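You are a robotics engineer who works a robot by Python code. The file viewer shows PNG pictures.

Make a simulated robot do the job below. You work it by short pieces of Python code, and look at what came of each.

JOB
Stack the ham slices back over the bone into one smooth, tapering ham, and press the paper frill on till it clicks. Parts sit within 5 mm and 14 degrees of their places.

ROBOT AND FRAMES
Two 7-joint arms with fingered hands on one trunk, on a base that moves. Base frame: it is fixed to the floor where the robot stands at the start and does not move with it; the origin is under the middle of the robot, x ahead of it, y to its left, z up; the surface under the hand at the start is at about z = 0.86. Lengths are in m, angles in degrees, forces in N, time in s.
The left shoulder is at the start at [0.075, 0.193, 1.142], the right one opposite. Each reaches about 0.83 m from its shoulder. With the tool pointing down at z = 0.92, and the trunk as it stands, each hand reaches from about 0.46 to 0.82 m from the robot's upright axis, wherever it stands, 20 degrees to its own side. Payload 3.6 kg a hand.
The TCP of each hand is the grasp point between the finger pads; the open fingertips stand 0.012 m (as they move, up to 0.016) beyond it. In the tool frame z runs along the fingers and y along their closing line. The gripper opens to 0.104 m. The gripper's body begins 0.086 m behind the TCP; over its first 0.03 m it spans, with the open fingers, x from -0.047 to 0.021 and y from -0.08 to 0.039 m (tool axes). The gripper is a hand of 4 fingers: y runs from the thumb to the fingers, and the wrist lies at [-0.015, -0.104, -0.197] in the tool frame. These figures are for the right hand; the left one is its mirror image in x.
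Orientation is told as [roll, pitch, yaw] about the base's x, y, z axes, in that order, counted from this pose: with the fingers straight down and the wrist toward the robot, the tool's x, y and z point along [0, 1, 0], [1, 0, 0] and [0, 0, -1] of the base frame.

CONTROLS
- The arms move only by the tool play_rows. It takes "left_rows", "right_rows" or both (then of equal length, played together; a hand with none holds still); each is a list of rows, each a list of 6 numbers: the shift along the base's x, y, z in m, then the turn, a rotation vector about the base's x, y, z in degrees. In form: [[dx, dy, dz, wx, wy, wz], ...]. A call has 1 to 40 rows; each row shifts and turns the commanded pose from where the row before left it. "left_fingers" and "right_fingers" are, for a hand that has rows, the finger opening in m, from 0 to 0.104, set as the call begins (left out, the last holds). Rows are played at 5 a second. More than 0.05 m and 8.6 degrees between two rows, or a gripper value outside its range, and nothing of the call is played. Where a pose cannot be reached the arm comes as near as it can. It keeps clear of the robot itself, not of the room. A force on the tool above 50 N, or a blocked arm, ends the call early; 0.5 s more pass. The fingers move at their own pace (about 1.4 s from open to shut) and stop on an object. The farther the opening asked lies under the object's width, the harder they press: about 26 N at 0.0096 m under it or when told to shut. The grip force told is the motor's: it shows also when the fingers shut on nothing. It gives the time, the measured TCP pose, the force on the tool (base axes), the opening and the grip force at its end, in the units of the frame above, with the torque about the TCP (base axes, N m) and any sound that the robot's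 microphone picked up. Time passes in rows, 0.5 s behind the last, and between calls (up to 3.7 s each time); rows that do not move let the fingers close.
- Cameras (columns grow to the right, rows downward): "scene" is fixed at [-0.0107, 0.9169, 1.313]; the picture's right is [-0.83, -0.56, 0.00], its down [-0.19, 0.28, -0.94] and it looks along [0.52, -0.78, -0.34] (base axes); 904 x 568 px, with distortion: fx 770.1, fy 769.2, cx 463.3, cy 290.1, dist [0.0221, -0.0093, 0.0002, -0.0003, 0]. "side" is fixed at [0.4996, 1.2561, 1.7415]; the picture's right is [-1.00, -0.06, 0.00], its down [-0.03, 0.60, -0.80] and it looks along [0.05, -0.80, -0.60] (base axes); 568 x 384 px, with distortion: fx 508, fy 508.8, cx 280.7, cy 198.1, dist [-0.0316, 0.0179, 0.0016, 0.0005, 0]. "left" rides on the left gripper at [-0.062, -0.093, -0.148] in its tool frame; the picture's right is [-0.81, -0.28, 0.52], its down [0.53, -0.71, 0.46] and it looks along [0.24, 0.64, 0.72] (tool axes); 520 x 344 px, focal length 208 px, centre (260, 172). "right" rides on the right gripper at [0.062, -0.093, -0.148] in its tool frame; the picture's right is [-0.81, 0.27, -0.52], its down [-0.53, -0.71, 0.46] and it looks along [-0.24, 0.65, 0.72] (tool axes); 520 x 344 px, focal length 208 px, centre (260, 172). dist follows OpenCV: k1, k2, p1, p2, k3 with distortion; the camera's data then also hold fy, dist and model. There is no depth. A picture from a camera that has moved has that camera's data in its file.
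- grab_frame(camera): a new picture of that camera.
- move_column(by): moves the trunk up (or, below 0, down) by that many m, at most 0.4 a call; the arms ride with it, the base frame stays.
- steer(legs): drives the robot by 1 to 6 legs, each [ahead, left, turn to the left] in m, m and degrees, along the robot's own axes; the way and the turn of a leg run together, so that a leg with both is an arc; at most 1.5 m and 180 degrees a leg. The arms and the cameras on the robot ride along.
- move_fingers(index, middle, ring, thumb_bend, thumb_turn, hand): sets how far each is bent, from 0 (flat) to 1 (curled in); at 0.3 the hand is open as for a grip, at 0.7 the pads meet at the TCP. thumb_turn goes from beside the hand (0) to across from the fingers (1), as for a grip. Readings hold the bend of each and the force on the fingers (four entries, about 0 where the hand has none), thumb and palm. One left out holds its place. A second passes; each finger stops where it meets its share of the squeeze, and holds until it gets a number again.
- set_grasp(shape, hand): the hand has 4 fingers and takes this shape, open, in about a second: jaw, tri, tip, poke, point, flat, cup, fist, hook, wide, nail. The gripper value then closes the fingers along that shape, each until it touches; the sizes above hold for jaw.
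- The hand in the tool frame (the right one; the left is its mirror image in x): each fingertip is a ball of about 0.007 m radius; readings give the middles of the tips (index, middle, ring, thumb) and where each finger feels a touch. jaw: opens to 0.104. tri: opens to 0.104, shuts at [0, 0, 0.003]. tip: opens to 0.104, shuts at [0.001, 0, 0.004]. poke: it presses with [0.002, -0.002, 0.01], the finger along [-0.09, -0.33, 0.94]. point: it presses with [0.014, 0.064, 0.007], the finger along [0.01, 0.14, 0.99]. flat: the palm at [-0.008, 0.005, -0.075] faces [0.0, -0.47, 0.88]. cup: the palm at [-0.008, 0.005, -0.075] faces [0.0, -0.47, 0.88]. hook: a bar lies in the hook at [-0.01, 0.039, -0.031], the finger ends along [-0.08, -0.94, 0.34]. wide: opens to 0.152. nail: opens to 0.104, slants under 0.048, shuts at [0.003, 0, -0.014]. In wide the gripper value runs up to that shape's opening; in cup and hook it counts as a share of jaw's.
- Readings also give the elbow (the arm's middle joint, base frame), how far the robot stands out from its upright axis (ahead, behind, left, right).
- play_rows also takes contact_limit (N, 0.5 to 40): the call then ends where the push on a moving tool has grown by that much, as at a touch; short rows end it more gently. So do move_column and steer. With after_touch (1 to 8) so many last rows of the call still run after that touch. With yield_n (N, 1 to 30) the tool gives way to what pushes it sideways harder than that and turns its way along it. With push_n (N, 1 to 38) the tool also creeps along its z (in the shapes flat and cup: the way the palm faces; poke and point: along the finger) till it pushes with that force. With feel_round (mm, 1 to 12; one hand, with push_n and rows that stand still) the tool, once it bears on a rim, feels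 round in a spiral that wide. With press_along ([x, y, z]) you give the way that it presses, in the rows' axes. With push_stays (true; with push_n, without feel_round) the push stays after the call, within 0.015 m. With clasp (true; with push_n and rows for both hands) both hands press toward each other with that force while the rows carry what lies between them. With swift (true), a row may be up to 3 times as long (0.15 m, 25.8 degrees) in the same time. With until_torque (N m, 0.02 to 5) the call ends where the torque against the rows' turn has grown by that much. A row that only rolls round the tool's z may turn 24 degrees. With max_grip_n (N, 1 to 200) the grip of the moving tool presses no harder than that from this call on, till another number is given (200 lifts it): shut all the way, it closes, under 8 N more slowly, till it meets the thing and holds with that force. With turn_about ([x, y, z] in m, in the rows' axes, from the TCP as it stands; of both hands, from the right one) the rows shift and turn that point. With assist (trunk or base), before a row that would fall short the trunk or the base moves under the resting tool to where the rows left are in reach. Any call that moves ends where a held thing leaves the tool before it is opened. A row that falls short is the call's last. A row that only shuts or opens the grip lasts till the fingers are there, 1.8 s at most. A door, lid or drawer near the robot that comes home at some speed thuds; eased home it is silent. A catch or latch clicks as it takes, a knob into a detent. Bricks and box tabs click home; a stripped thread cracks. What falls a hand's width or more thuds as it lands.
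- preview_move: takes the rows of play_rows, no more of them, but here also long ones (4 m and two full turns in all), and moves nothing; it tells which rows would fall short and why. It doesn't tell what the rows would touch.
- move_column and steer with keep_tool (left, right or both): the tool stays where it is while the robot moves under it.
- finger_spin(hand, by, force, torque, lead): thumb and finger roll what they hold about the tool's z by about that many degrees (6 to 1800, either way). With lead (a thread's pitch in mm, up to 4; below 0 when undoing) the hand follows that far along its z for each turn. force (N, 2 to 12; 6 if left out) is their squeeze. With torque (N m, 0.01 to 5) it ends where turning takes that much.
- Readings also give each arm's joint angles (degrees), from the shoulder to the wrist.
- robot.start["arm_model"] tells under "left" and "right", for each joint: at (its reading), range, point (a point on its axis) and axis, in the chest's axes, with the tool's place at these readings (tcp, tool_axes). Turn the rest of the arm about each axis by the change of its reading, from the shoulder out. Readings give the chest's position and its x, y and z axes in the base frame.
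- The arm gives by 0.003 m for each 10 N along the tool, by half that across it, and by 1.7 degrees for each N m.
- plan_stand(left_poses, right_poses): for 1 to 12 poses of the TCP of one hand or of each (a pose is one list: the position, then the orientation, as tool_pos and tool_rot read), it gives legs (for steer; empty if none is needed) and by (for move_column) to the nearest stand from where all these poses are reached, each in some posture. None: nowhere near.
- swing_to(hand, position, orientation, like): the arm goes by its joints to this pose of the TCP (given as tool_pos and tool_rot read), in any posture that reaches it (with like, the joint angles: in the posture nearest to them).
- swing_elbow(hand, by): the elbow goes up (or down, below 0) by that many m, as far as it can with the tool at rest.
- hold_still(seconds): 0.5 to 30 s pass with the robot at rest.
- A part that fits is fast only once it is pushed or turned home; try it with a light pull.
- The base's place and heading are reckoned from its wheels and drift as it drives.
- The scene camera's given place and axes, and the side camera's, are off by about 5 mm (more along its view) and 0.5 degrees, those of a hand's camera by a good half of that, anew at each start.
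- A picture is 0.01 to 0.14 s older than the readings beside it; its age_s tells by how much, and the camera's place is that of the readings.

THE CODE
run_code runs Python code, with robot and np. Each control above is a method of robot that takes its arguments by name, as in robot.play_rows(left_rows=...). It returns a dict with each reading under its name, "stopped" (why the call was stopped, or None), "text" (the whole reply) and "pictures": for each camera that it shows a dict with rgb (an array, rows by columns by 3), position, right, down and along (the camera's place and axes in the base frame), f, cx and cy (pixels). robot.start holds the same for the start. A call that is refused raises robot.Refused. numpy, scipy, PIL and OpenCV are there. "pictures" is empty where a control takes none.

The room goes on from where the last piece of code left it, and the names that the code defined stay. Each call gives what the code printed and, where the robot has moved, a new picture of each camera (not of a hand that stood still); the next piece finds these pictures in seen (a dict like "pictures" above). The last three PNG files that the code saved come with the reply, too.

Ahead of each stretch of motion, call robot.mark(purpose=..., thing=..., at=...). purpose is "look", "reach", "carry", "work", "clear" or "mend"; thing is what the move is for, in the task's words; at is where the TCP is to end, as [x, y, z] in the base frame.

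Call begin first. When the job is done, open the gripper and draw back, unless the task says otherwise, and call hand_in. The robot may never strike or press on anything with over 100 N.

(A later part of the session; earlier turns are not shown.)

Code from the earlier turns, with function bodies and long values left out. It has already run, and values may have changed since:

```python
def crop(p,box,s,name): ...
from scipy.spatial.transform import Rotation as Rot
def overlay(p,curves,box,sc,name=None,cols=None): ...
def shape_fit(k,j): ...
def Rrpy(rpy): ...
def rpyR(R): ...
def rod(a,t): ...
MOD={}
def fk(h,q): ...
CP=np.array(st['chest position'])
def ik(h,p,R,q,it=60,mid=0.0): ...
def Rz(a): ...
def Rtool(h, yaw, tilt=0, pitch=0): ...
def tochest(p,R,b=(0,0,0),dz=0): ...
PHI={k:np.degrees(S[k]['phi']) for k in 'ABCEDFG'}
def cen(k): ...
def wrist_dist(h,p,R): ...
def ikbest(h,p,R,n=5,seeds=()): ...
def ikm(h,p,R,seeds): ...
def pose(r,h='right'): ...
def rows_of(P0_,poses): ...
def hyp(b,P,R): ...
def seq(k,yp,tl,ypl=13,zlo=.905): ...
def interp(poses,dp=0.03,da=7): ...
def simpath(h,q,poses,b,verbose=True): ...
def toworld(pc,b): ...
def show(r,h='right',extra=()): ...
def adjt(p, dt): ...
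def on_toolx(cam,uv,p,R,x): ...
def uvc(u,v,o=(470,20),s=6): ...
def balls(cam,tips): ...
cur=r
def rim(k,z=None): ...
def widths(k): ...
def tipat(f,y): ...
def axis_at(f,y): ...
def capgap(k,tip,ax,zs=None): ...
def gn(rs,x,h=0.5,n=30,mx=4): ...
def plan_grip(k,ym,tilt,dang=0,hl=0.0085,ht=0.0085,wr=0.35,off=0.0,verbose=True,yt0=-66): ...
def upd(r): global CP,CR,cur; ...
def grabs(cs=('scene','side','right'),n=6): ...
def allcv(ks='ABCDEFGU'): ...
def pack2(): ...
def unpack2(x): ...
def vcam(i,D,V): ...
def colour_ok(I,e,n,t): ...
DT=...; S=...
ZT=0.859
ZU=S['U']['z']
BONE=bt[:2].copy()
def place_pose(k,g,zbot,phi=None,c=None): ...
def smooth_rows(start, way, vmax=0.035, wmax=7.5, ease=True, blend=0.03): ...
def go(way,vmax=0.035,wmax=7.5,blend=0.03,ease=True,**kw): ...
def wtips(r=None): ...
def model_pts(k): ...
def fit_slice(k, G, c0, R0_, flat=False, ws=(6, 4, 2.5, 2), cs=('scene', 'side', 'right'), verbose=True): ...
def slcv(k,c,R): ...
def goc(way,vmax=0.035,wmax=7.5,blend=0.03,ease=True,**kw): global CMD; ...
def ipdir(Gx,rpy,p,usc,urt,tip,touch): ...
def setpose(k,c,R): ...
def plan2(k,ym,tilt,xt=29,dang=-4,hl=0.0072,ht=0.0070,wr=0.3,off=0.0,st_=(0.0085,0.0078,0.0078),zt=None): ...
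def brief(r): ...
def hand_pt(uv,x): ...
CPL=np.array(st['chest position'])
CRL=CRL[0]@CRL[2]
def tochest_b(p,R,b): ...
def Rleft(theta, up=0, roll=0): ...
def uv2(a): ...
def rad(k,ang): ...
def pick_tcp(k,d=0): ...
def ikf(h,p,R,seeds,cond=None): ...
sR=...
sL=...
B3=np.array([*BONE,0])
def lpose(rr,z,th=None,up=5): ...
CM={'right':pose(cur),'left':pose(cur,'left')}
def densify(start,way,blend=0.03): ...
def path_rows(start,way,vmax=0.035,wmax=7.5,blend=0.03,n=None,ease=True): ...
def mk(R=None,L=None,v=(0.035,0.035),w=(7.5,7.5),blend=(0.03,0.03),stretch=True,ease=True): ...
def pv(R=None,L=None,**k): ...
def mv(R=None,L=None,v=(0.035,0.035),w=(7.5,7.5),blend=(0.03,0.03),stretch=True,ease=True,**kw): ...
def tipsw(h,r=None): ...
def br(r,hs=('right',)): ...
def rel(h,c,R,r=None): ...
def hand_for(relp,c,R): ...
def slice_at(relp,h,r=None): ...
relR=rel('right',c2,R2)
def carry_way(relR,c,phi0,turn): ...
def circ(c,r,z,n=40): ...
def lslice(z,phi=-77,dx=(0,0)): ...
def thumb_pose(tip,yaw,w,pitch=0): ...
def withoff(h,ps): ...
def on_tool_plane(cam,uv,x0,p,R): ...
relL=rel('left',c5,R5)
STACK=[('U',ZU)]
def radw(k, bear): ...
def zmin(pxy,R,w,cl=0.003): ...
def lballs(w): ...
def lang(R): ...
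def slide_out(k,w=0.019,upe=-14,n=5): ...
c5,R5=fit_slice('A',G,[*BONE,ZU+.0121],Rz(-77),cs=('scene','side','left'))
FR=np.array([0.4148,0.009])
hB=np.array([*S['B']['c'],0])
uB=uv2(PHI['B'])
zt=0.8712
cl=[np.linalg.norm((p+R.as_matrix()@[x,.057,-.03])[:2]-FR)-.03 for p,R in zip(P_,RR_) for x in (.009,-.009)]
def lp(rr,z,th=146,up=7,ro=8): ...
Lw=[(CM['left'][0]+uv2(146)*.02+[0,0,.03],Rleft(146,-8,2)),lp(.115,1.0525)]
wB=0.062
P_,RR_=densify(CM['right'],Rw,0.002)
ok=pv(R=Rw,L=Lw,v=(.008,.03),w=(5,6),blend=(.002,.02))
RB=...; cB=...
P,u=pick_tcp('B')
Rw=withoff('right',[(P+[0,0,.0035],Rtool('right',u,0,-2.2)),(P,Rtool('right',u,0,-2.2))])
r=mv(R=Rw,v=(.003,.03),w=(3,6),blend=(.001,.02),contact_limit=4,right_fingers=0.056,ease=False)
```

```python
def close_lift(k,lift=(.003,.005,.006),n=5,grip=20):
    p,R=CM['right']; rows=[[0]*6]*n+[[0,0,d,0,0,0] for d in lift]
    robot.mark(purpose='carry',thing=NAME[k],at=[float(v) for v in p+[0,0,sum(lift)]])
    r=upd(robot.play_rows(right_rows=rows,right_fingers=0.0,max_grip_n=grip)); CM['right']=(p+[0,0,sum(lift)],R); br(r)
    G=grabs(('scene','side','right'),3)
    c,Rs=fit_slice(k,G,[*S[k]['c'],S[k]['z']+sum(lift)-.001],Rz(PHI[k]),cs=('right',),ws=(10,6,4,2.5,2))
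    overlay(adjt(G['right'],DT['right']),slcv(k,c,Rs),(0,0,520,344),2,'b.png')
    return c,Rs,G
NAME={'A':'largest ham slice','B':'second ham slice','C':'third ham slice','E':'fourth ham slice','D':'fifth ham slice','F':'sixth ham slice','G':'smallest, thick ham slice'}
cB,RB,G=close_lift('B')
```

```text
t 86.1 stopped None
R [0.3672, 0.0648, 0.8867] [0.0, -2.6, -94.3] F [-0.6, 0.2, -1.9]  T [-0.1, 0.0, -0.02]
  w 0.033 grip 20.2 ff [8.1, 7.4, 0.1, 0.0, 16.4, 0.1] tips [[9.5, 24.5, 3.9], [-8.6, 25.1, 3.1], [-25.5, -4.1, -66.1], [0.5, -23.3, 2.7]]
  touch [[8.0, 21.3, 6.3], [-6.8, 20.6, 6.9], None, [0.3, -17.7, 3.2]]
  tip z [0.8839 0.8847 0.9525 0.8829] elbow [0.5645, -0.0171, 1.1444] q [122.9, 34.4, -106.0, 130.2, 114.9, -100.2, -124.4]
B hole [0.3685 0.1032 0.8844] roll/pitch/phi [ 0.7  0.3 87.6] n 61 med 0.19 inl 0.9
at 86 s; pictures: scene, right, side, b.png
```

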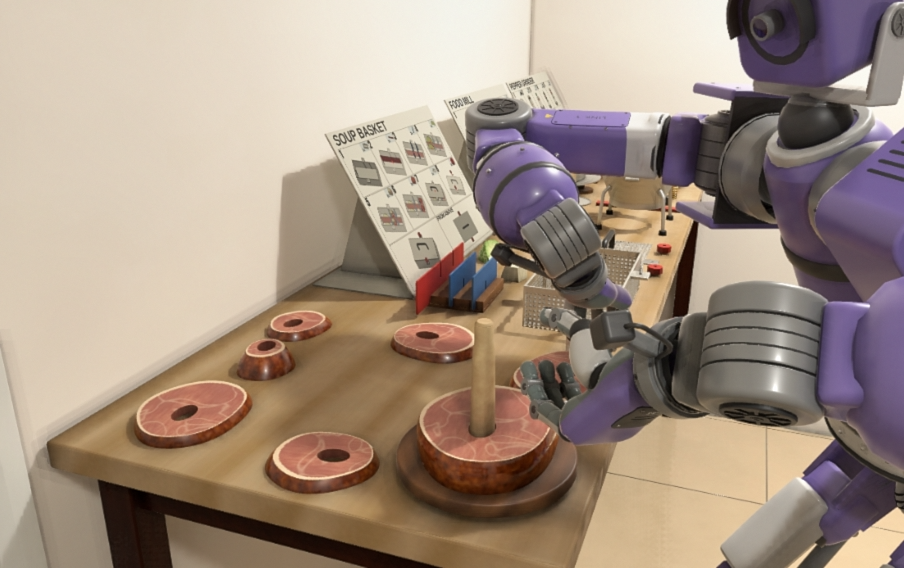

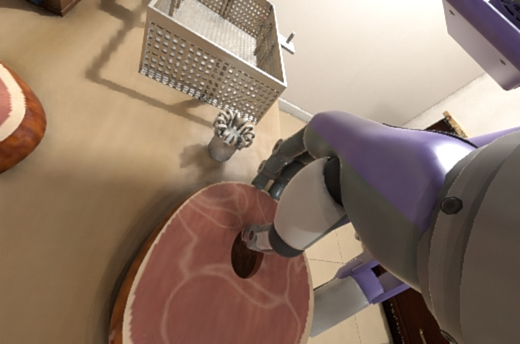

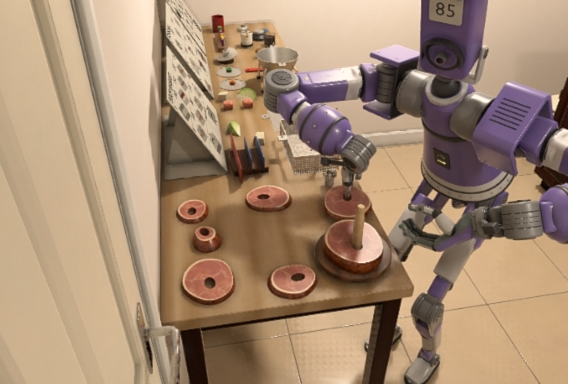

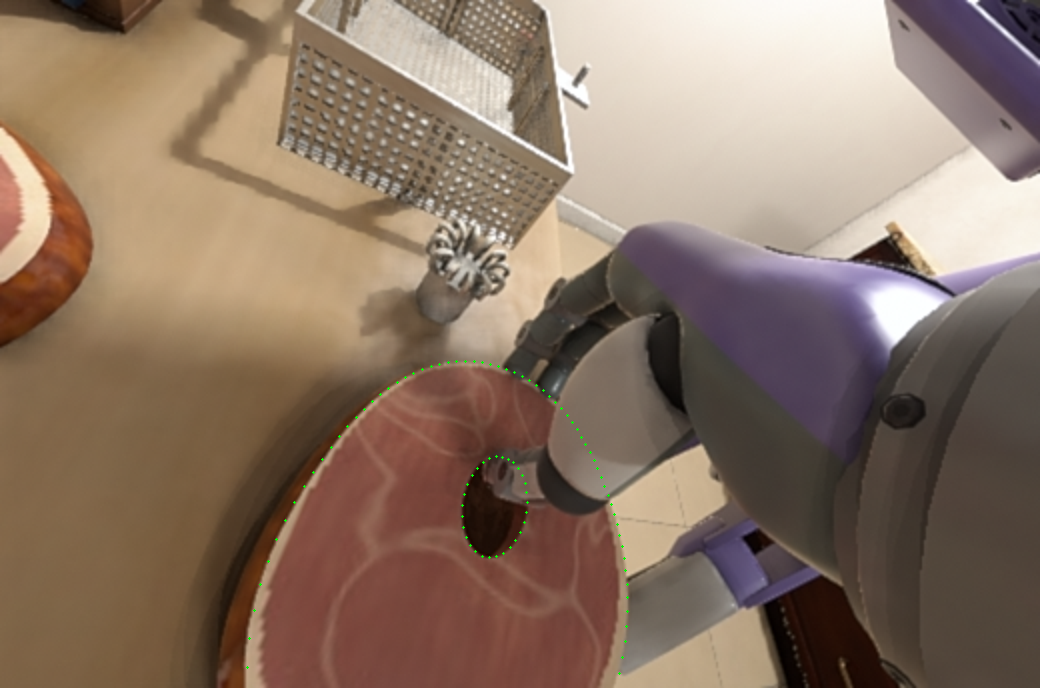

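```python
def carry_in(k,c,Rs,turn,lr=0.033,th=146,go=True,way=None,**kw):
    global relR
    relR=rel('right',c,Rs); phi0=np.degrees(np.arctan2(Rs[1,0],Rs[0,0]))
    Rw=way(relR,c,phi0,turn) if way else carry_way(relR,c,phi0,turn)
    rr=mk(R=Rw,v=(.028,.03),w=(6.5,6),blend=(.05,.02))['right_rows']
    Lw=[lp(.085,1.053,th),lp(lr,1.053,th)]; Lw=[(a+[.001,.0015,-.001],b) for a,b in Lw]
    lr_=mk(L=Lw,v=(.03,.022),w=(7,6))['left_rows']
    z=[[0.]*6]; n=len(rr)+len(lr_)-2; rows=dict(right_rows=rr+z*(n-len(rr)),left_rows=z*(n-len(lr_))+lr_)
    t=robot.preview_move(**rows)['text']; print(n,[l for l in t.split('\n') if 'fingertips' not in l])
    if 'short' in t or not go: return None
    robot.mark(purpose='carry',thing=NAME[k],at=[float(v) for v in Rw[-1][0]])
    r=upd(robot.play_rows(**rows,**kw)); CM['right']=Rw[-1]; CM['left']=Lw[-1]; br(r,('right','left'))
    G=grabs(('scene','side','left','right'),3)
    c,Rs=fit_slice(k,G,*slice_at(relR,'right'),cs=('scene','side','right','left'))
    overlay(adjt(G['scene'],DT['scene']),slcv(k,c,Rs),(380,220,620,420),4,'a.png')
    return c,Rs
out=carry_in('B',cB,RB,-78-87.6)
```

```text
30 ['every row is in reach']
t 92.6 stopped None
R [0.3524, 0.3724, 1.0658] [0.6, -2.8, 100.6] F [-0.3, 0.1, -1.9]  T [0.08, 0.03, 0.02]
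  w 0.0322 grip 20.0 ff [8.3, 8.2, 0.1, 0.0, 18.0, 0.1] tips [[9.5, 24.5, 3.9], [-8.6, 25.1, 3.1], [-25.5, -4.1, -66.1], [0.9, -22.3, 3.2]]
  touch [[7.4, 20.7, 6.3], [-6.2, 21.0, 7.9], None, [-0.3, -17.9, 2.7]]
  tip z [1.0632 1.0638 1.1314 1.0615] elbow [0.5139, 0.004, 1.291] q [152.9, 24.4, -106.8, 106.3, 99.9, -43.6, 29.4]
L [0.3328, 0.3505, 1.0528] [-129.2, 79.3, 17.2] F [0.7, -0.2, 0.9]  T [-0.01, 0.02, 0.02]
  w 0.0354 grip 0.0 ff [0.0, 0.1, 0.0, 0.0, 0.1, 0.0] tips [[-6.1, 24.1, 3.8], [11.5, 24.3, 4.2], [27.2, 25.1, 1.5], [-0.3, -24.4, 3.2]]
  tip z [1.0304 1.0278 1.0244 1.0772] elbow [-0.1329, 0.4427, 1.2119] q [-18.8, 111.6, 40.9, 127.5, 147.4, -24.0, 109.6]
B hole [0.3604 0.3335 1.0617] roll/pitch/phi [  0.4   0.1 -78.7] n 240 med 0.32 inl 0.85
at 93 s; pictures: scene, right, left, side, a.png
```

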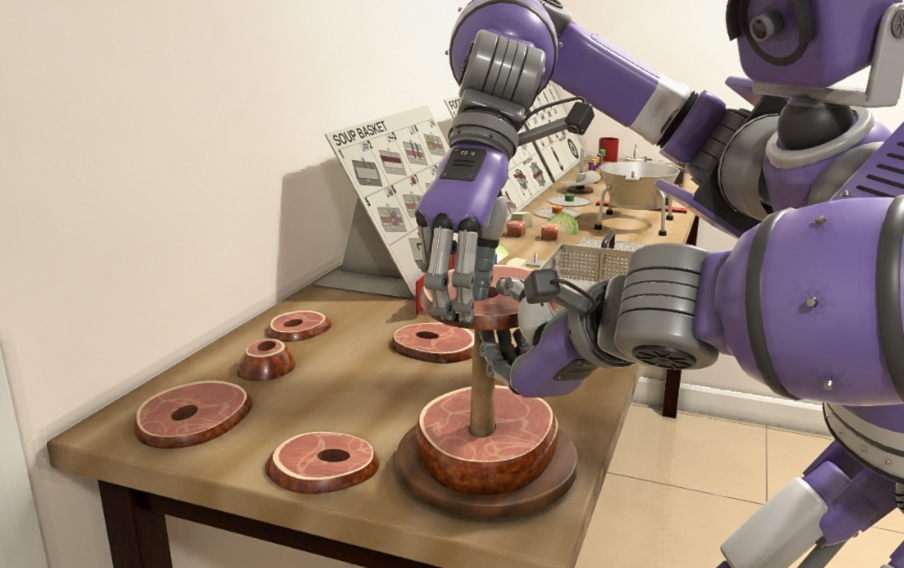

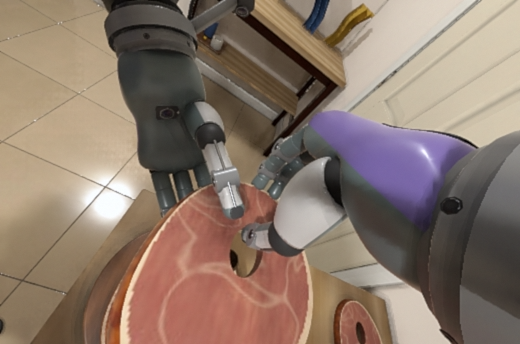

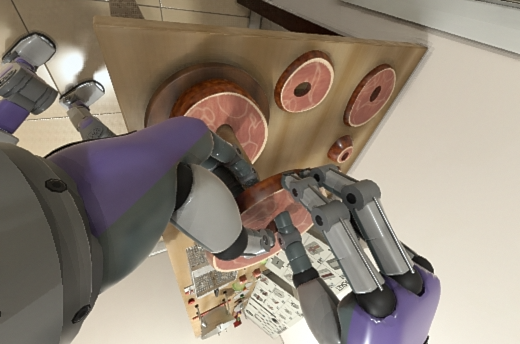

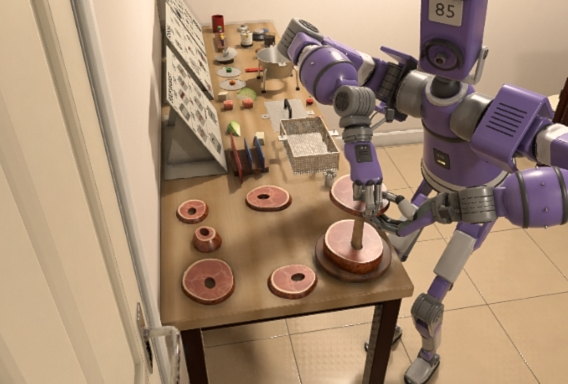

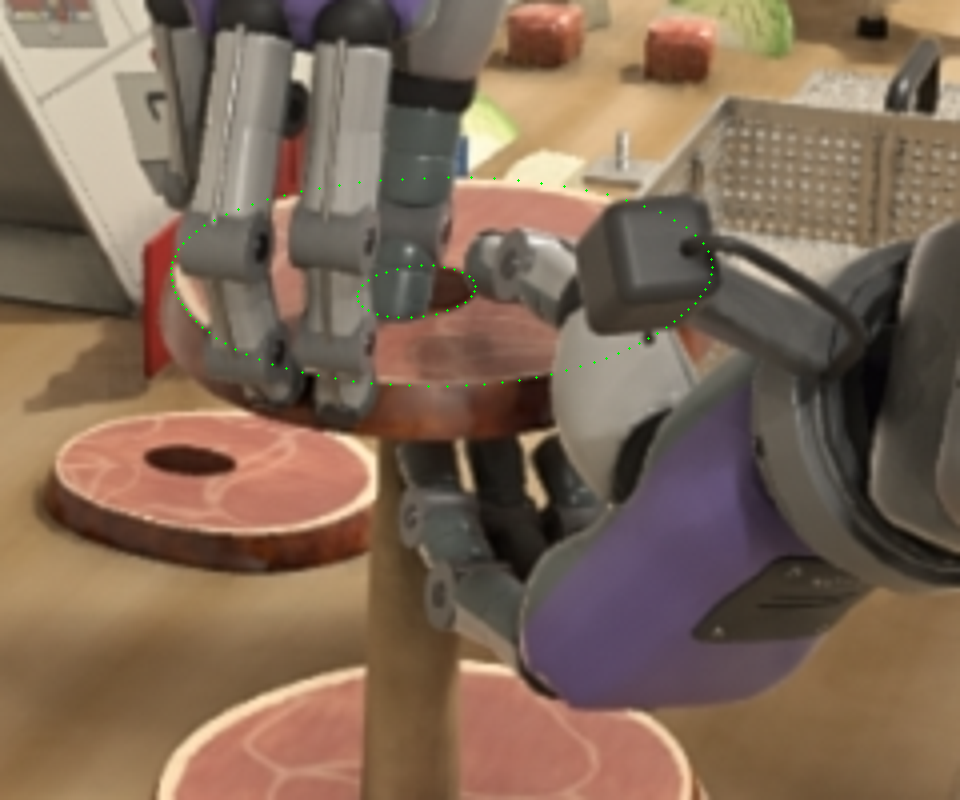

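```python
def handover(k,c,Rs,ropen,dz=None,lgrip=30):
    global relL
    p,R=pose(cur,'left'); dz=(c[2]-S[k].get('t',.0121)/2+.0003-p[2]) if dz is None else dz
    robot.mark(purpose='reach',thing=NAME[k]+' (hand-over to left hand)',at=[float(v) for v in p+[0,0,dz]])
    r=upd(robot.play_rows(left_rows=[[0,0,float(dz),0,0,0]]+[[0]*6]*3,left_fingers=0.0,max_grip_n=lgrip)); CM['left']=(CM['left'][0]+[0,0,dz],CM['left'][1]); br(r,('left',))
    if r['left_grasp_force']<15 or r['left_gripper_width']<0.004 or r['left_finger forces'][4]<10: print('left grip not firm'); return c,Rs
    p,R=CM['right']; robot.mark(purpose='clear',thing=NAME[k],at=[float(v) for v in p+[0,0,0.04]])
    rows=[[0]*6]*2+[[0,0,0.006,0,0,0],[0,0,0.014,0,0,0],[0,0,0.02,0,0,0]]
    r=upd(robot.play_rows(right_rows=rows,right_fingers=ropen)); CM['right']=(p+[0,0,0.04],R); br(r,('right','left'))
    G=grabs(('scene','side','left','right'),3)
    c,Rs=fit_slice(k,G,c,Rs,cs=('scene','side','right','left'),ws=(10,8,6,4,2.5,2))
    overlay(adjt(G['scene'],DT['scene']),slcv(k,c,Rs),(380,220,620,420),4,'a.png')
    overlay(adjt(G['right'],DT['right']),slcv(k,c,Rs),(0,0,520,344),2,'b.png')
    relL=rel('left',c,Rs); print('relL',np.round(relL[0]*1e3,1))
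    return c,Rs
cB,RB=handover('B',*out,ropen=0.051)
```

```text
t 93.9 stopped None
L [0.333, 0.3506, 1.0559] [-129.1, 79.3, 17.3] F [0.3, -0.1, 0.3] [0.03, -0.02, 0.06] T [-0.02, 0.01, 0.03]
  w 0.0097 grip 8.6 ff [1.3, 0.2, 0.0, 0.1, 1.1, 0.1] tips [[-6.5, 12.6, 4.5], [11.6, 11.4, 3.1], [26.4, 8.1, 1.0], [-0.1, -14.1, 2.6]]
  touch [[-6.7, 7.1, 5.5], None, None, [0.6, -7.2, 1.8]]
  tip z [1.045  1.0434 1.0443 1.0701] elbow [-0.136, 0.4406, 1.2084] q [-18.2, 111.5, 40.8, 127.4, 147.4, -24.4, 109.9]
left grip not firm
at 94 s; pictures: scene, left, side
```

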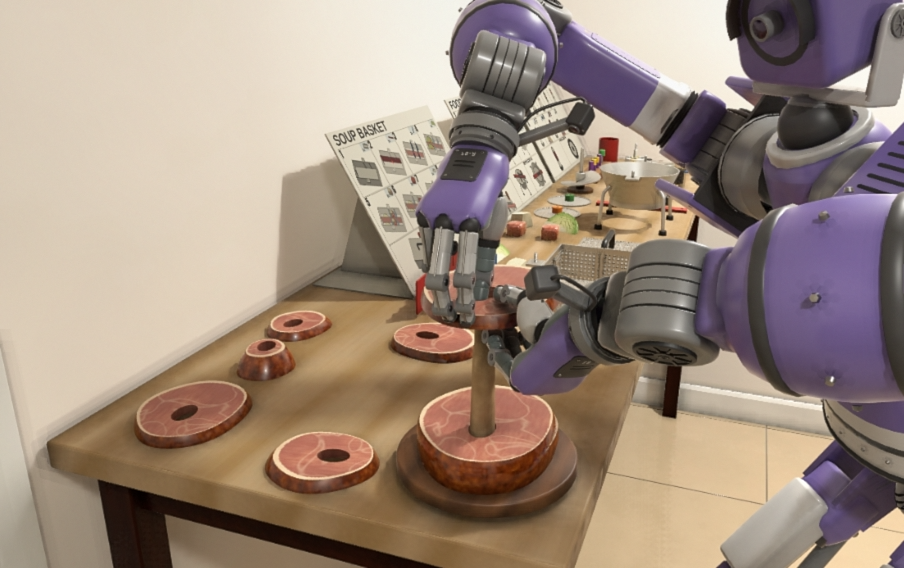

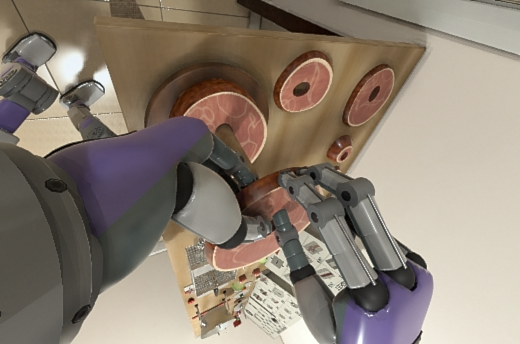

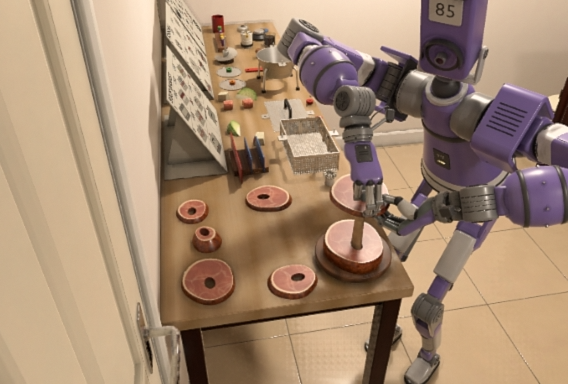

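```python
def release_right(k,c,Rs,ropen):
    global relL
    p,R=CM['right']; robot.mark(purpose='clear',thing=NAME[k],at=[float(v) for v in p+[0,0,0.04]])
    rows=[[0]*6]*2+[[0,0,0.006,0,0,0],[0,0,0.014,0,0,0],[0,0,0.02,0,0,0]]
    r=upd(robot.play_rows(right_rows=rows,right_fingers=ropen)); CM['right']=(p+[0,0,0.04],R); br(r,('right','left'))
    G=grabs(('scene','side','left','right'),3)
    c,Rs=fit_slice(k,G,c,Rs,cs=('scene','side','right','left'),ws=(10,8,6,4,2.5,2))
    overlay(adjt(G['scene'],DT['scene']),slcv(k,c,Rs),(380,220,620,420),4,'a.png')
    overlay(adjt(G['right'],DT['right']),slcv(k,c,Rs),(0,0,520,344),2,'b.png')
    relL=rel('left',c,Rs); print('relL',np.round(relL[0]*1e3,1))
    return c,Rs
def firm(r): return r['left_grasp_force']>15 and r['left_gripper_width']>0.004 and r['left_finger forces'][4]>10
def handover(k,c,Rs,ropen,dz=None,lgrip=30):
    p,R=pose(cur,'left'); dz=(c[2]-S[k].get('t',.0121)/2-.0005-p[2]) if dz is None else dz
    robot.mark(purpose='reach',thing=NAME[k]+' (hand-over to left hand)',at=[float(v) for v in p+[0,0,dz]])
    r=upd(robot.play_rows(left_rows=[[0,0,float(dz),0,0,0]]+[[0]*6]*5,left_fingers=0.0,max_grip_n=lgrip)); CM['left']=(CM['left'][0]+[0,0,dz],CM['left'][1]); br(r,('left',))
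    if not firm(r): print('left grip not firm'); return c,Rs
    return release_right(k,c,Rs,ropen)
r=robot.grab_frame(camera='left'); print([k for k in r])
if 'left_grasp_force' not in r: r=robot.hold_still(seconds=0.5)
upd(r); br(r,('left',))
if firm(r): cB,RB=release_right('B',cB,RB,0.051)
```

```text
['stopped', 'text', 'taken', 'pictures']
t 94.4 stopped None
L [0.3332, 0.3504, 1.0563] [-128.8, 79.4, 17.7] F [-0.1, -0.7, 0.5] [0.16, -0.07, 0.19] T [0.08, 0.04, 0.0]
  w 0.009 grip 25.9 ff [12.4, 7.6, 3.1, 0.0, 23.2, 0.0] tips [[-5.0, 11.1, 3.2], [11.2, 9.2, 4.5], [26.9, 6.9, 0.2], [-1.1, -10.7, 2.1]]
  touch [[-5.3, 6.5, 3.7], [9.7, 4.6, 4.6], [25.8, 2.0, 0.9], [-0.6, -5.7, 0.9]]
  tip z [1.0465 1.0462 1.0457 1.0672] elbow [-0.136, 0.4406, 1.2084] q [-18.1, 111.5, 40.8, 127.5, 147.4, -24.4, 110.0]
t 96.6 stopped None
R [0.3521, 0.3701, 1.1044] [0.7, -2.5, 100.6] F [-0.1, -0.2, 0.2]  T [0.03, 0.0, -0.03]
  w 0.0512 grip 0.0 ff [0.0, 0.0, 0.1, 0.0, 0.1, 0.0] tips [[9.1, 32.9, 4.4], [-9.1, 32.7, 4.6], [-25.3, -7.6, -55.6], [0.2, -34.2, 3.4]]
  tip z [1.1016 1.1011 1.1593 1.0995] elbow [0.5167, 0.0005, 1.2947] q [152.7, 25.0, -100.3, 103.2, 103.5, -50.8, 26.3]
L [0.3332, 0.3506, 1.0557] [-128.7, 79.4, 18.0] F [0.3, 0.2, -0.6]  T [0.06, 0.04, -0.02]
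  w 0.0073 grip 26.6 ff [13.6, 7.7, 3.0, 0.1, 22.5, 0.1] tips [[-6.1, 12.4, 2.9], [9.8, 8.5, 4.5], [26.9, 6.9, 0.2], [-1.1, -10.7, 2.1]]
  touch [[-6.7, 8.4, 3.5], [9.9, 5.6, 4.5], [26.0, 0.5, 0.3], [-0.4, -6.5, 1.3]]
  tip z [1.0447 1.0465 1.0451 1.0666] elbow [-0.1347, 0.4443, 1.21] q [-18.2, 111.6, 40.7, 127.4, 147.3, -24.4, 109.9]
B hole [0.36   0.3338 1.0612] roll/pitch/phi [ -2.   -2.  -78.5] n 323 med 0.28 inl 0.87
relL [-1.2 -1.7 32. ]
at 97 s; pictures: scene, right, side, a.png, b.png
```

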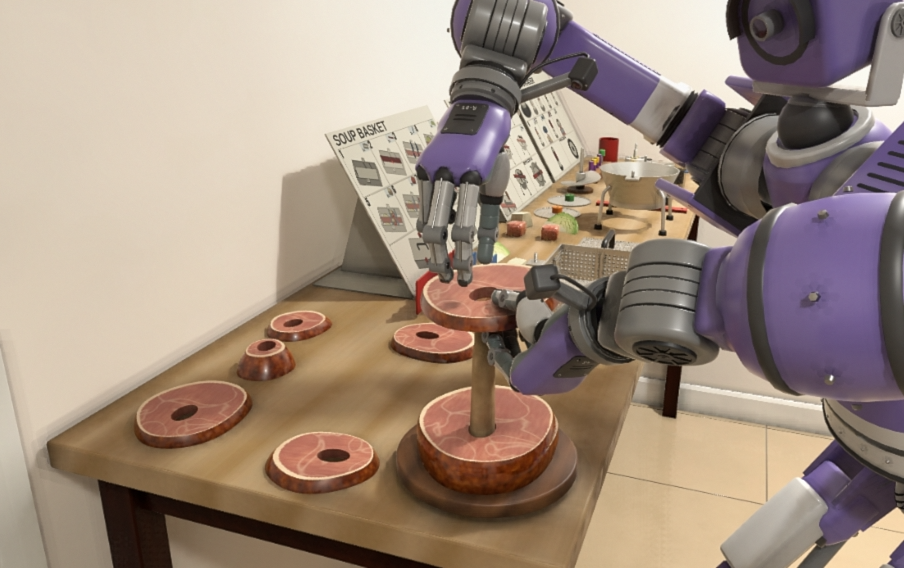

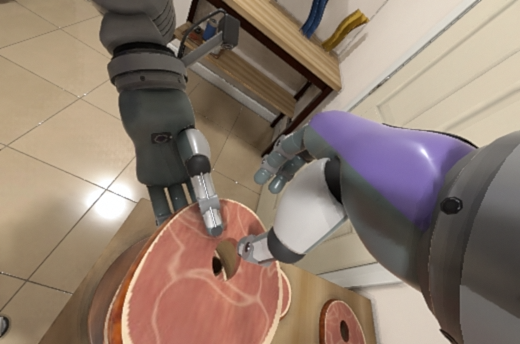

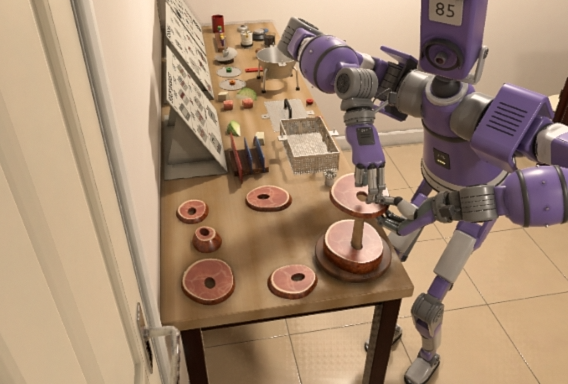

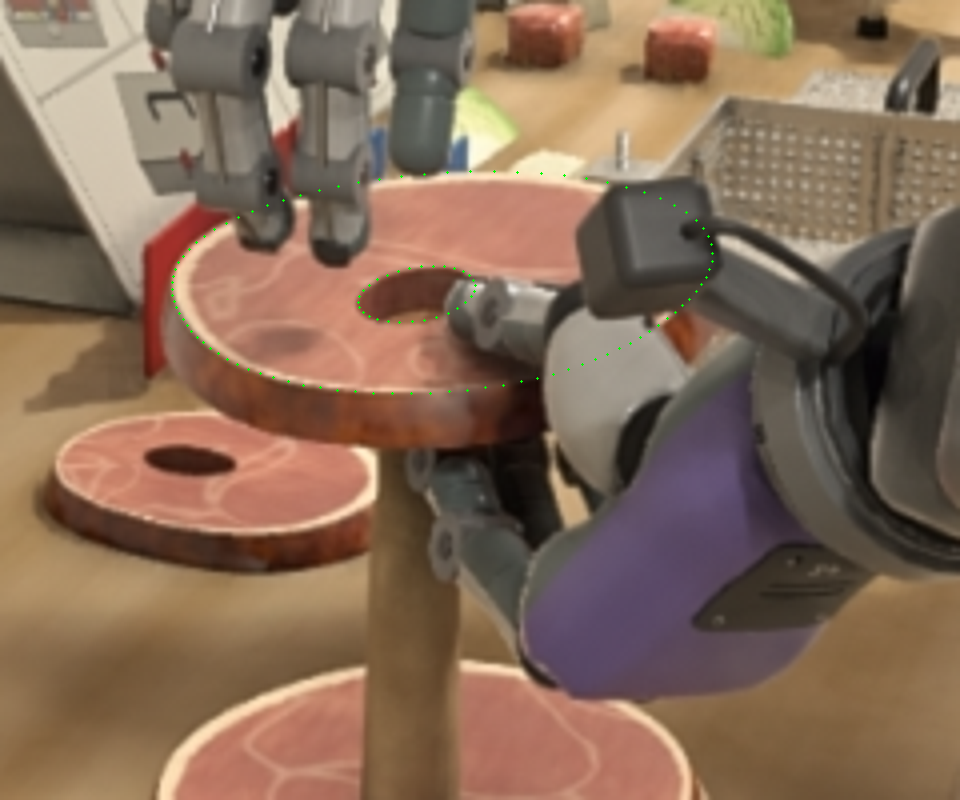

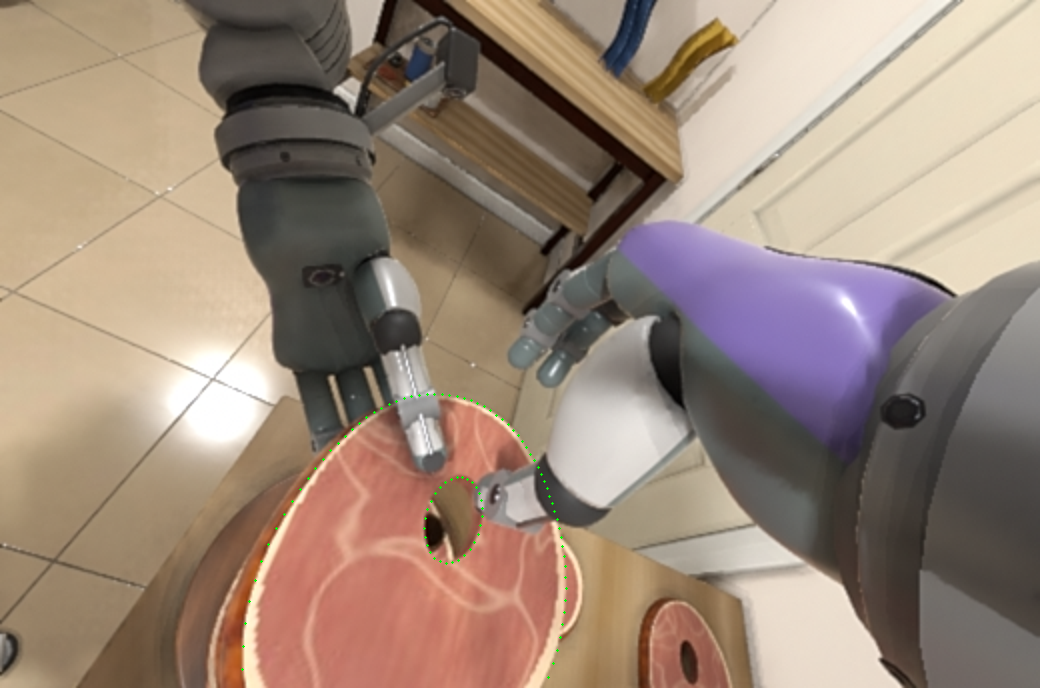

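```python
print(len(sR),len(sL)); print(np.degrees(MOD['right']['lim']).round(0).tolist()); print(CPL,CP,cur['robot x, y, heading'])
def yawscan(p,b,pitch=-2,yaws=range(-60,310,15),h='right'):
    o=[]
    for y in yaws:
        pp=p(y) if callable(p) else p
        q,mg=ikf(h,*tochest_b(pp,Rtool(h,y,0,pitch),b),[np.radians(cur[h+'_joint angles'])]+list(sR))
        o.append(f"{y}:{'-' if q is None else str(int(mg))+('f' if q[5]<0 else 'n')}")
    return ' '.join(o)
import time; t0=time.time()
b=(0.095,-0.04,73)
print('G',yawscan(lambda y:np.array([*S['G']['c'],.88])+uv2(y)*.02,b,-12))
print('bone',yawscan(lambda y:np.array([*BONE,1.045])+uv2(y)*.02,b,-12))
print('frill',yawscan(np.array([*FR,.875]),b,0))
print(time.time()-t0)
```

```text
4 5
[[-66.0, 170.0], [-23.0, 147.0], [-147.0, 147.0], [2.0, 144.0], [-164.0, 164.0], [-115.0, 115.0], [-172.0, 172.0]]
[ 0.0579 -0.0004  1.1515] [0.1135 0.0173 1.1488] [0.0697, -0.0226, 46.1]
G -60:5f -45:10f -30:15f -15:22f 0:32f 15:41f 30:41f 45:40f 60:40f 75:41f 90:33f 105:20f 120:20f 135:26f 150:- 165:- 180:- 195:- 210:- 225:- 240:- 255:- 270:- 285:3f 300:5f
bone -60:- -45:0f -30:4f -15:6f 0:6f 15:6f 30:7f 45:6f 60:2f 75:1f 90:3f 105:6f 120:12f 135:19f 150:26f 165:34f 180:30f 195:23f 210:14f 225:8f 240:1f 255:0f 270:0f 285:0f 300:-
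frill -60:- -45:- -30:- -15:- 0:- 15:- 30:- 45:- 60:- 75:- 90:- 105:- 120:- 135:- 150:- 165:- 180:- 195:- 210:- 225:- 240:- 255:- 270:- 285:- 300:-
6.682775974273682
at 97 s; pictures: none, as the robot has not moved
```

```python
def mg(h,p,R,b,cond=None,dz=0):
    q,m=ikf(h,*tochest_b(np.array(p)-[0,0,dz],R,b),[np.radians(cur[h+'_joint angles'])]+list(sR if h=='right' else sL),cond); return int(m)
fl=lambda q:q[5]<0
def pk(k,d=0): P,u=pick_tcp(k,d); return P,Rtool('right',u,0,-2)
hand=(np.array([*BONE,1.064])+uv2(102)*.035,Rtool('right',102,0,-2))
t0=time.time()
for hd in (60,66,72,78):
  for y in (-.09,-.05,-.01):
    x=0.33-0.279*y-0.235/0.963
    b=(x,y,hd)
    o=[mg('right',*pk('C'),b,fl),mg('right',*pk('C',-10),b,fl),mg('right',*pk('E'),b,fl),mg('right',*pk('E',10),b,fl),mg('right',*pk('D'),b,fl),mg('right',*pk('D',-10),b,fl),mg('right',*pk('F'),b,fl),mg('right',*hand,b,fl)]
    l=[min(mg('left',*lp(.033,1.053,th),b),mg('left',*lp(.033,.98,th),b),mg('left',*lp(.08,.96,th,-14,0),b)) for th in (146,160)]
    print(np.round(b,3),'C',o[0:2],'E',o[2:4],'D',o[4:6],'F',o[6],'bone',o[7],'L',l)
print(time.time()-t0)
```

```text
[ 0.111 -0.09  60.   ] C [-1, -1] E [12, 11] D [-1, -1] F 40 bone 32 L [15, 15]
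[ 0.1  -0.05 60.  ] C [-1, -1] E [8, 8] D [7, 14] F 37 bone 29 L [15, 15]
[ 0.089 -0.01  60.   ] C [-1, -1] E [6, 6] D [13, 19] F 34 bone 21 L [13, 9]
[ 0.111 -0.09  66.   ] C [-1, -1] E [8, 8] D [-1, -1] F 37 bone 31 L [28, 13]
[ 0.1  -0.05 66.  ] C [-1, -1] E [6, 5] D [12, 18] F 33 bone 24 L [13, 13]
[ 0.089 -0.01  66.   ] C [16, 34] E [4, 4] D [16, 21] F 30 bone 16 L [27, 12]
[ 0.111 -0.09  72.   ] C [-1, -1] E [6, 5] D [12, 17] F 33 bone 27 L [28, 29]
[ 0.1  -0.05 72.  ] C [-1, 30] E [4, 3] D [16, 21] F 31 bone 19 L [28, 25]
[ 0.089 -0.01  72.   ] C [34, 44] E [3, 3] D [18, 24] F 29 bone 12 L [28, 19]
[ 0.111 -0.09  78.   ] C [-1, 21] E [4, 3] D [14, 20] F 32 bone 23 L [28, 30]
[ 0.1  -0.05 78.  ] C [29, 40] E [2, 2] D [18, 23] F 32 bone 15 L [29, 30]
[ 0.089 -0.01  78.   ] C [39, 42] E [2, 3] D [20, 26] F 33 bone 8 L [29, 24]
9.99636197090149
at 97 s; pictures: none, as the robot has not moved
```

```python
def qq(h,p,R,b,cond=None,dz=0):
    q,m=ikf(h,*tochest_b(np.array(p)-[0,0,dz],R,b),[np.radians(cur[h+'_joint angles'])]+list(sR if h=='right' else sL),cond)
    if q is None: return None
    pt=fk(h,q)[3]; el=Rz(b[2])@(CRL@pt[3]+CPL)+[b[0],b[1],dz]
    return np.degrees(q).round(0).tolist(),int(m),np.round(el,2).tolist()
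b=(0.089,-0.01,67)
for k in 'CEDF': print(k,qq('right',*pk(k),b,fl),qq('right',*pk(k),b,lambda q:q[5]>0))
for dz in (.03,.06): print('dz',dz,qq('right',*pk('E'),b,fl,dz))
print('bone',qq('right',*hand,b,fl))
for b in [(0.089,-0.01,67),(0.089,-0.01,55),(0.07,-0.023,46),(0.03,-0.03,50),(0.0,0,46)]:
    print(b,'frill',yawscan(np.array([*FR,.875]),b,0,range(-60,300,30)))
```

```text
C ([109.0, 37.0, -79.0, 24.0, 118.0, -65.0, -67.0], 22, [0.55, 0.16, 1.1]) None
E ([99.0, 109.0, -92.0, 140.0, 37.0, -77.0, 105.0], 4, [0.55, -0.2, 1.17]) None
D ([112.0, 36.0, -89.0, 60.0, 122.0, -98.0, -112.0], 17, [0.55, 0.17, 1.1]) None
F ([115.0, 84.0, -100.0, 62.0, 134.0, -56.0, -68.0], 30, [0.6, -0.08, 1.13]) None
dz 0.03 ([96.0, 106.0, -96.0, 138.0, 31.0, -74.0, 110.0], 6, [0.56, -0.19, 1.19])
dz 0.06 ([92.0, 102.0, -99.0, 135.0, 26.0, -72.0, 115.0], 9, [0.57, -0.17, 1.22])
bone ([138.0, 56.0, -86.0, 128.0, 85.0, -68.0, 42.0], 15, [0.59, 0.06, 1.21])
(0.089, -0.01, 67) frill -60:- -30:- 0:- 30:- 60:- 90:- 120:- 150:- 180:- 210:- 240:- 270:-
(0.089, -0.01, 55) frill -60:- -30:- 0:- 30:- 60:- 90:- 120:- 150:- 180:2f 210:3f 240:0f 270:-
(0.07, -0.023, 46) frill -60:- -30:- 0:- 30:- 60:- 90:- 120:- 150:6f 180:11f 210:13f 240:10f 270:5f
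(0.03, -0.03, 50) frill -60:- -30:- 0:- 30:- 60:- 90:- 120:4f 150:12f 180:17f 210:18f 240:12f 270:8f
(0.0, 0, 46) frill -60:0f -30:- 0:- 30:- 60:- 90:1f 120:11f 150:19f 180:24f 210:16f 240:12f 270:8f
at 97 s; pictures: none, as the robot has not moved
```

```python
PT=-78
def lslice(z,phi=None,dx=(0,0)): return hand_for(relL,[BONE[0]+dx[0],BONE[1]+dx[1],z],Rz(PT if phi is None else phi))
def thread(k,c,Rs,Rw=None,vr=.04,wr=8,**kw):
    global relL
    G=grabs(('scene','side','left','right'),3)
    c1,R1=fit_slice(k,G,c,Rs,cs=('scene','side','left'))
    Rm=Rot.from_matrix([R1,R1,Rs]).mean().as_matrix(); relL=rel('left',(c+c1)/2,Rm)
    Lw=withoff('left',[lslice(1.053),lslice(1.034)])
    if not pv(R=Rw,L=Lw,v=(vr,.006),w=(wr,2.5),blend=(.05,.003)): return None
    robot.mark(purpose='carry',thing=NAME[k]+' onto the bone'+(' (right hand goes to the next slice)' if Rw else ''),at=[float(v) for v in Lw[-1][0]])
    r=mv(R=Rw,L=Lw,v=(vr,.006),w=(wr,2.5),blend=(.05,.003),**kw); br(r,('right','left') if Rw else ('left',))
    G=grabs(('scene','side','left'),3)
    c,Rs=fit_slice(k,G,*slice_at(relL,'left'),cs=('scene','side','left')); relL=rel('left',c,Rs)
    overlay(adjt(G['scene'],DT['scene']),slcv(k,c,Rs),(380,240,620,480),4,'a.png')
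    return c,Rs
Rw=[(np.array([0.42,0.375,1.11]),Rtool('right',101,0,-2)),(np.array([0.53,0.385,1.07]),Rtool('right',102,0,-2))]
out=thread('B',cB,RB,Rw)
```

```text
B hole [0.3599 0.334  1.0619] roll/pitch/phi [ -1.6  -2.5 -82.1] n 254 med 0.37 inl 0.92
rows 6 | ['every row is in reach']
t 98.3 stopped None
R [0.5291, 0.3865, 1.0706] [-0.1, -2.6, 102.4] F [-0.1, -0.3, 0.6]  T [-0.03, -0.04, -0.01]
  w 0.0508 grip 0.0 ff [0.0, 0.1, 0.0, 0.1, 0.1, 0.0] tips [[9.1, 32.9, 4.4], [-9.1, 32.7, 4.6], [-25.3, -7.6, -55.6], [0.2, -34.2, 3.4]]
  tip z [1.0677 1.0675 1.1258 1.0657] elbow [0.5507, -0.0057, 1.2231] q [137.6, 30.9, -95.5, 76.8, 111.8, -58.0, -12.6]
L [0.3298, 0.3504, 1.0287] [-119.4, 77.0, 29.8] F [0.7, -0.6, -0.9]  T [0.08, 0.03, -0.01]
  w 0.0073 grip 26.2 ff [13.6, 7.7, 3.4, 0.0, 22.8, 0.1] tips [[-6.1, 12.4, 2.9], [9.8, 8.5, 4.5], [26.9, 6.9, 0.2], [-1.1, -10.7, 2.1]]
  touch [[-7.7, 8.7, 4.7], [10.4, 3.8, 4.0], [26.2, 0.5, -0.2], [-0.1, -6.1, 1.4]]
  tip z [1.0181 1.019  1.0167 1.0396] elbow [-0.134, 0.4431, 1.2067] q [-19.6, 111.6, 35.9, 130.8, 141.5, -15.1, 110.1]
B hole [0.3582 0.3339 1.0338] roll/pitch/phi [  0.4   0.5 -77.2] n 291 med 0.27 inl 0.89
at 98 s; pictures: scene, right, left, side, a.png
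```

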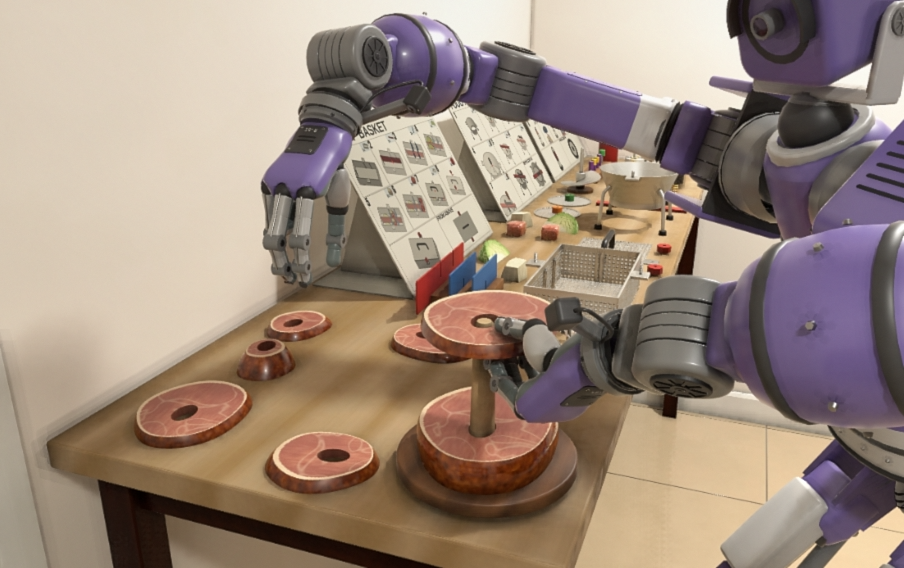

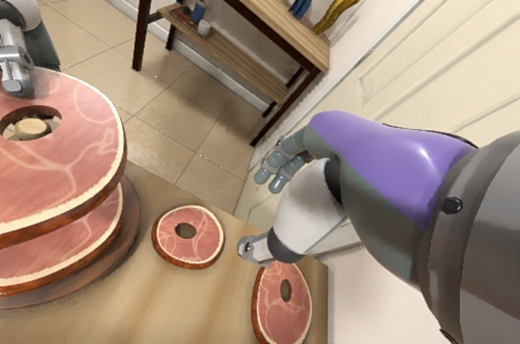

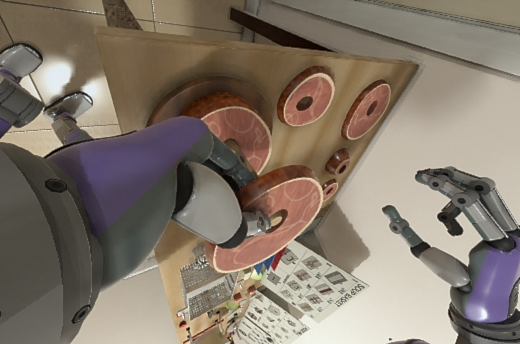

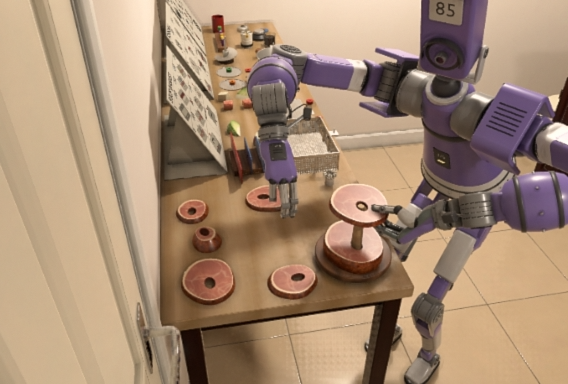

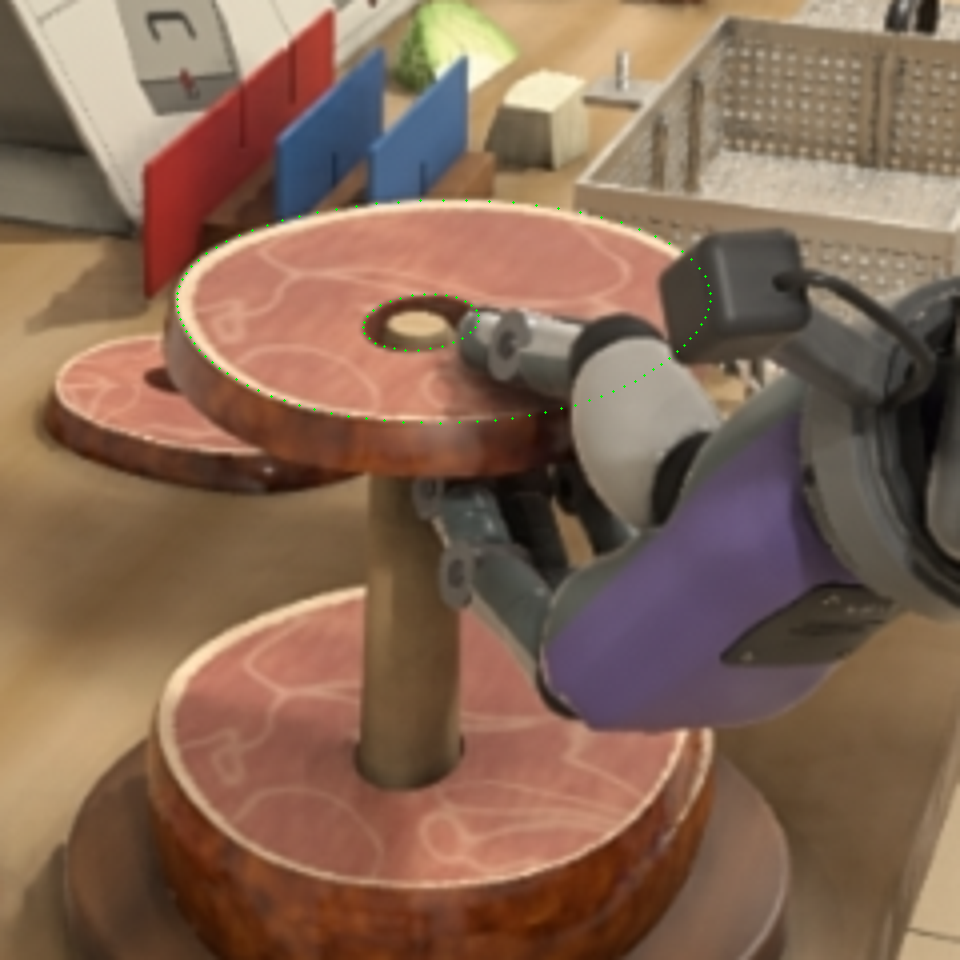

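```python
def lower(k,below):
    global relL
    p,R=lslice(1.0); zl=zmin(p,R,0.016,0.002)+(1.0-p[2]); print('release top z',round(zl,4),'gap',round(zl-.0121-STACK[-1][1],4))
    Lw=withoff('left',[lslice(max(zl+.003,1.02)),lslice(zl)])
    if not pv(L=Lw,v=(.03,.01),w=(7,2)): return
    robot.mark(purpose='carry',thing=NAME[k]+' down the bone',at=[float(v) for v in Lw[-1][0]])
    r=mv(L=Lw,v=(.03,.01),w=(7,2),blend=(.03,.003),contact_limit=10); br(r,('left',))
    return r
def letgo(k,below,upe=-14):
    way=slide_out(below,upe=upe)
    for q,Rt in way: print(np.round(q,4),np.round(lang(Rt),1),'tip above stack',round((q+Rt@[.011,.0165,.004])[2]-.007-STACK[-1][1],4))
    Lw=withoff('left',way); old=CM['left']
    CM['left']=(old[0]+[0,0,0.001],old[1])
    rows=[[0,0,0.001,0,0,0],[0]*6]+mk(L=Lw,v=(.03,.007),w=(7,3.5),blend=(.03,.004))['left_rows']; CM['left']=old
    t=robot.preview_move(left_rows=rows)['text']
    if 'short' in t: print(t); return
    robot.mark(purpose='clear',thing=NAME[k],at=[float(v) for v in Lw[-1][0]])
    r=upd(robot.play_rows(left_rows=rows,left_fingers=0.019,contact_limit=15)); CM['left']=pose(r,'left') if r['stopped'] else Lw[-1]; br(r,('left',))
    zt=STACK[-1][1]+.0121; STACK.append((k,zt))
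    G=grabs(('scene','side','left'),3)
    c,Rs=fit_slice(k,G,[*BONE,zt],Rz(-76),cs=('scene','side','left')); print('wanted z',round(zt,4))
    overlay(adjt(G['scene'],DT['scene']),slcv(k,c,Rs),(380,290,620,530),4,'a.png'); PLACED[k]=(c,Rs)
    return c,Rs
PLACED={'A':(c5,R5)}
r=lower('B','A')
if r and not r['stopped'] and np.linalg.norm(r['left_contact_force'])<8: letgo('B','A')
```

```text
release top z 0.978 gap 0.0504
rows 7 | ['every row is in reach']
t 100.9 stopped None
L [0.3313, 0.3489, 0.9729] [-120.8, 77.5, 27.6] F [-0.1, 0.0, 0.7]  T [0.08, 0.09, 0.03]
  w 0.0073 grip 25.9 ff [13.5, 7.7, 4.1, 0.0, 23.4, 0.0] tips [[-6.1, 12.4, 2.9], [9.8, 8.5, 4.5], [26.8, 5.3, -0.1], [-1.1, -10.7, 2.1]]
  touch [[-6.8, 8.9, 4.1], [9.7, 4.0, 5.0], [25.0, 0.9, 0.7], [-0.3, -6.6, 2.1]]
  tip z [0.9622 0.9633 0.9627 0.9838] elbow [-0.1231, 0.4531, 1.1712] q [-37.1, 111.7, 44.1, 127.1, 143.8, -13.0, 99.2]
[0.3264 0.3528 0.9726] [147.8   1.7   8.6] tip above stack 0.0323
[0.3214 0.3567 0.9645] [147.8  -3.    6.5] tip above stack 0.0242
[0.3164 0.3606 0.9565] [147.8  -7.7   4.3] tip above stack 0.0164
[0.3114 0.3646 0.9494] [147.8 -12.4   2.2] tip above stack 0.0096
[0.3055 0.369  0.9424] [147.8 -14.   -0. ] tip above stack 0.003
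[0.2869 0.3807 0.9464] [147.8 -14.   -0. ] tip above stack 0.007
t 104.6 stopped None
L [0.2878, 0.3789, 0.9467] [0.1, 76.1, 147.9] F [-0.2, 0.5, 0.4]  T [0.01, 0.01, 0.0]
  w 0.0197 grip 0.1 ff [0.0, 0.0, 0.1, 0.0, 0.0, 0.1] tips [[-6.3, 16.6, 4.7], [10.5, 15.6, 4.2], [27.1, 16.6, -0.6], [-0.2, -17.5, 2.4]]
  tip z [0.9295 0.9306 0.9307 0.9631] elbow [-0.1013, 0.4412, 1.2544] q [-11.2, 122.4, 19.9, 124.4, 139.7, -26.6, 117.7]
B hole [0.3588 0.3336 0.9275] roll/pitch/phi [ -0.2  -0.1 -68.1] n 294 med 0.21 inl 0.94
wanted z 0.9276
at 105 s; pictures: scene, left, side, a.png
```

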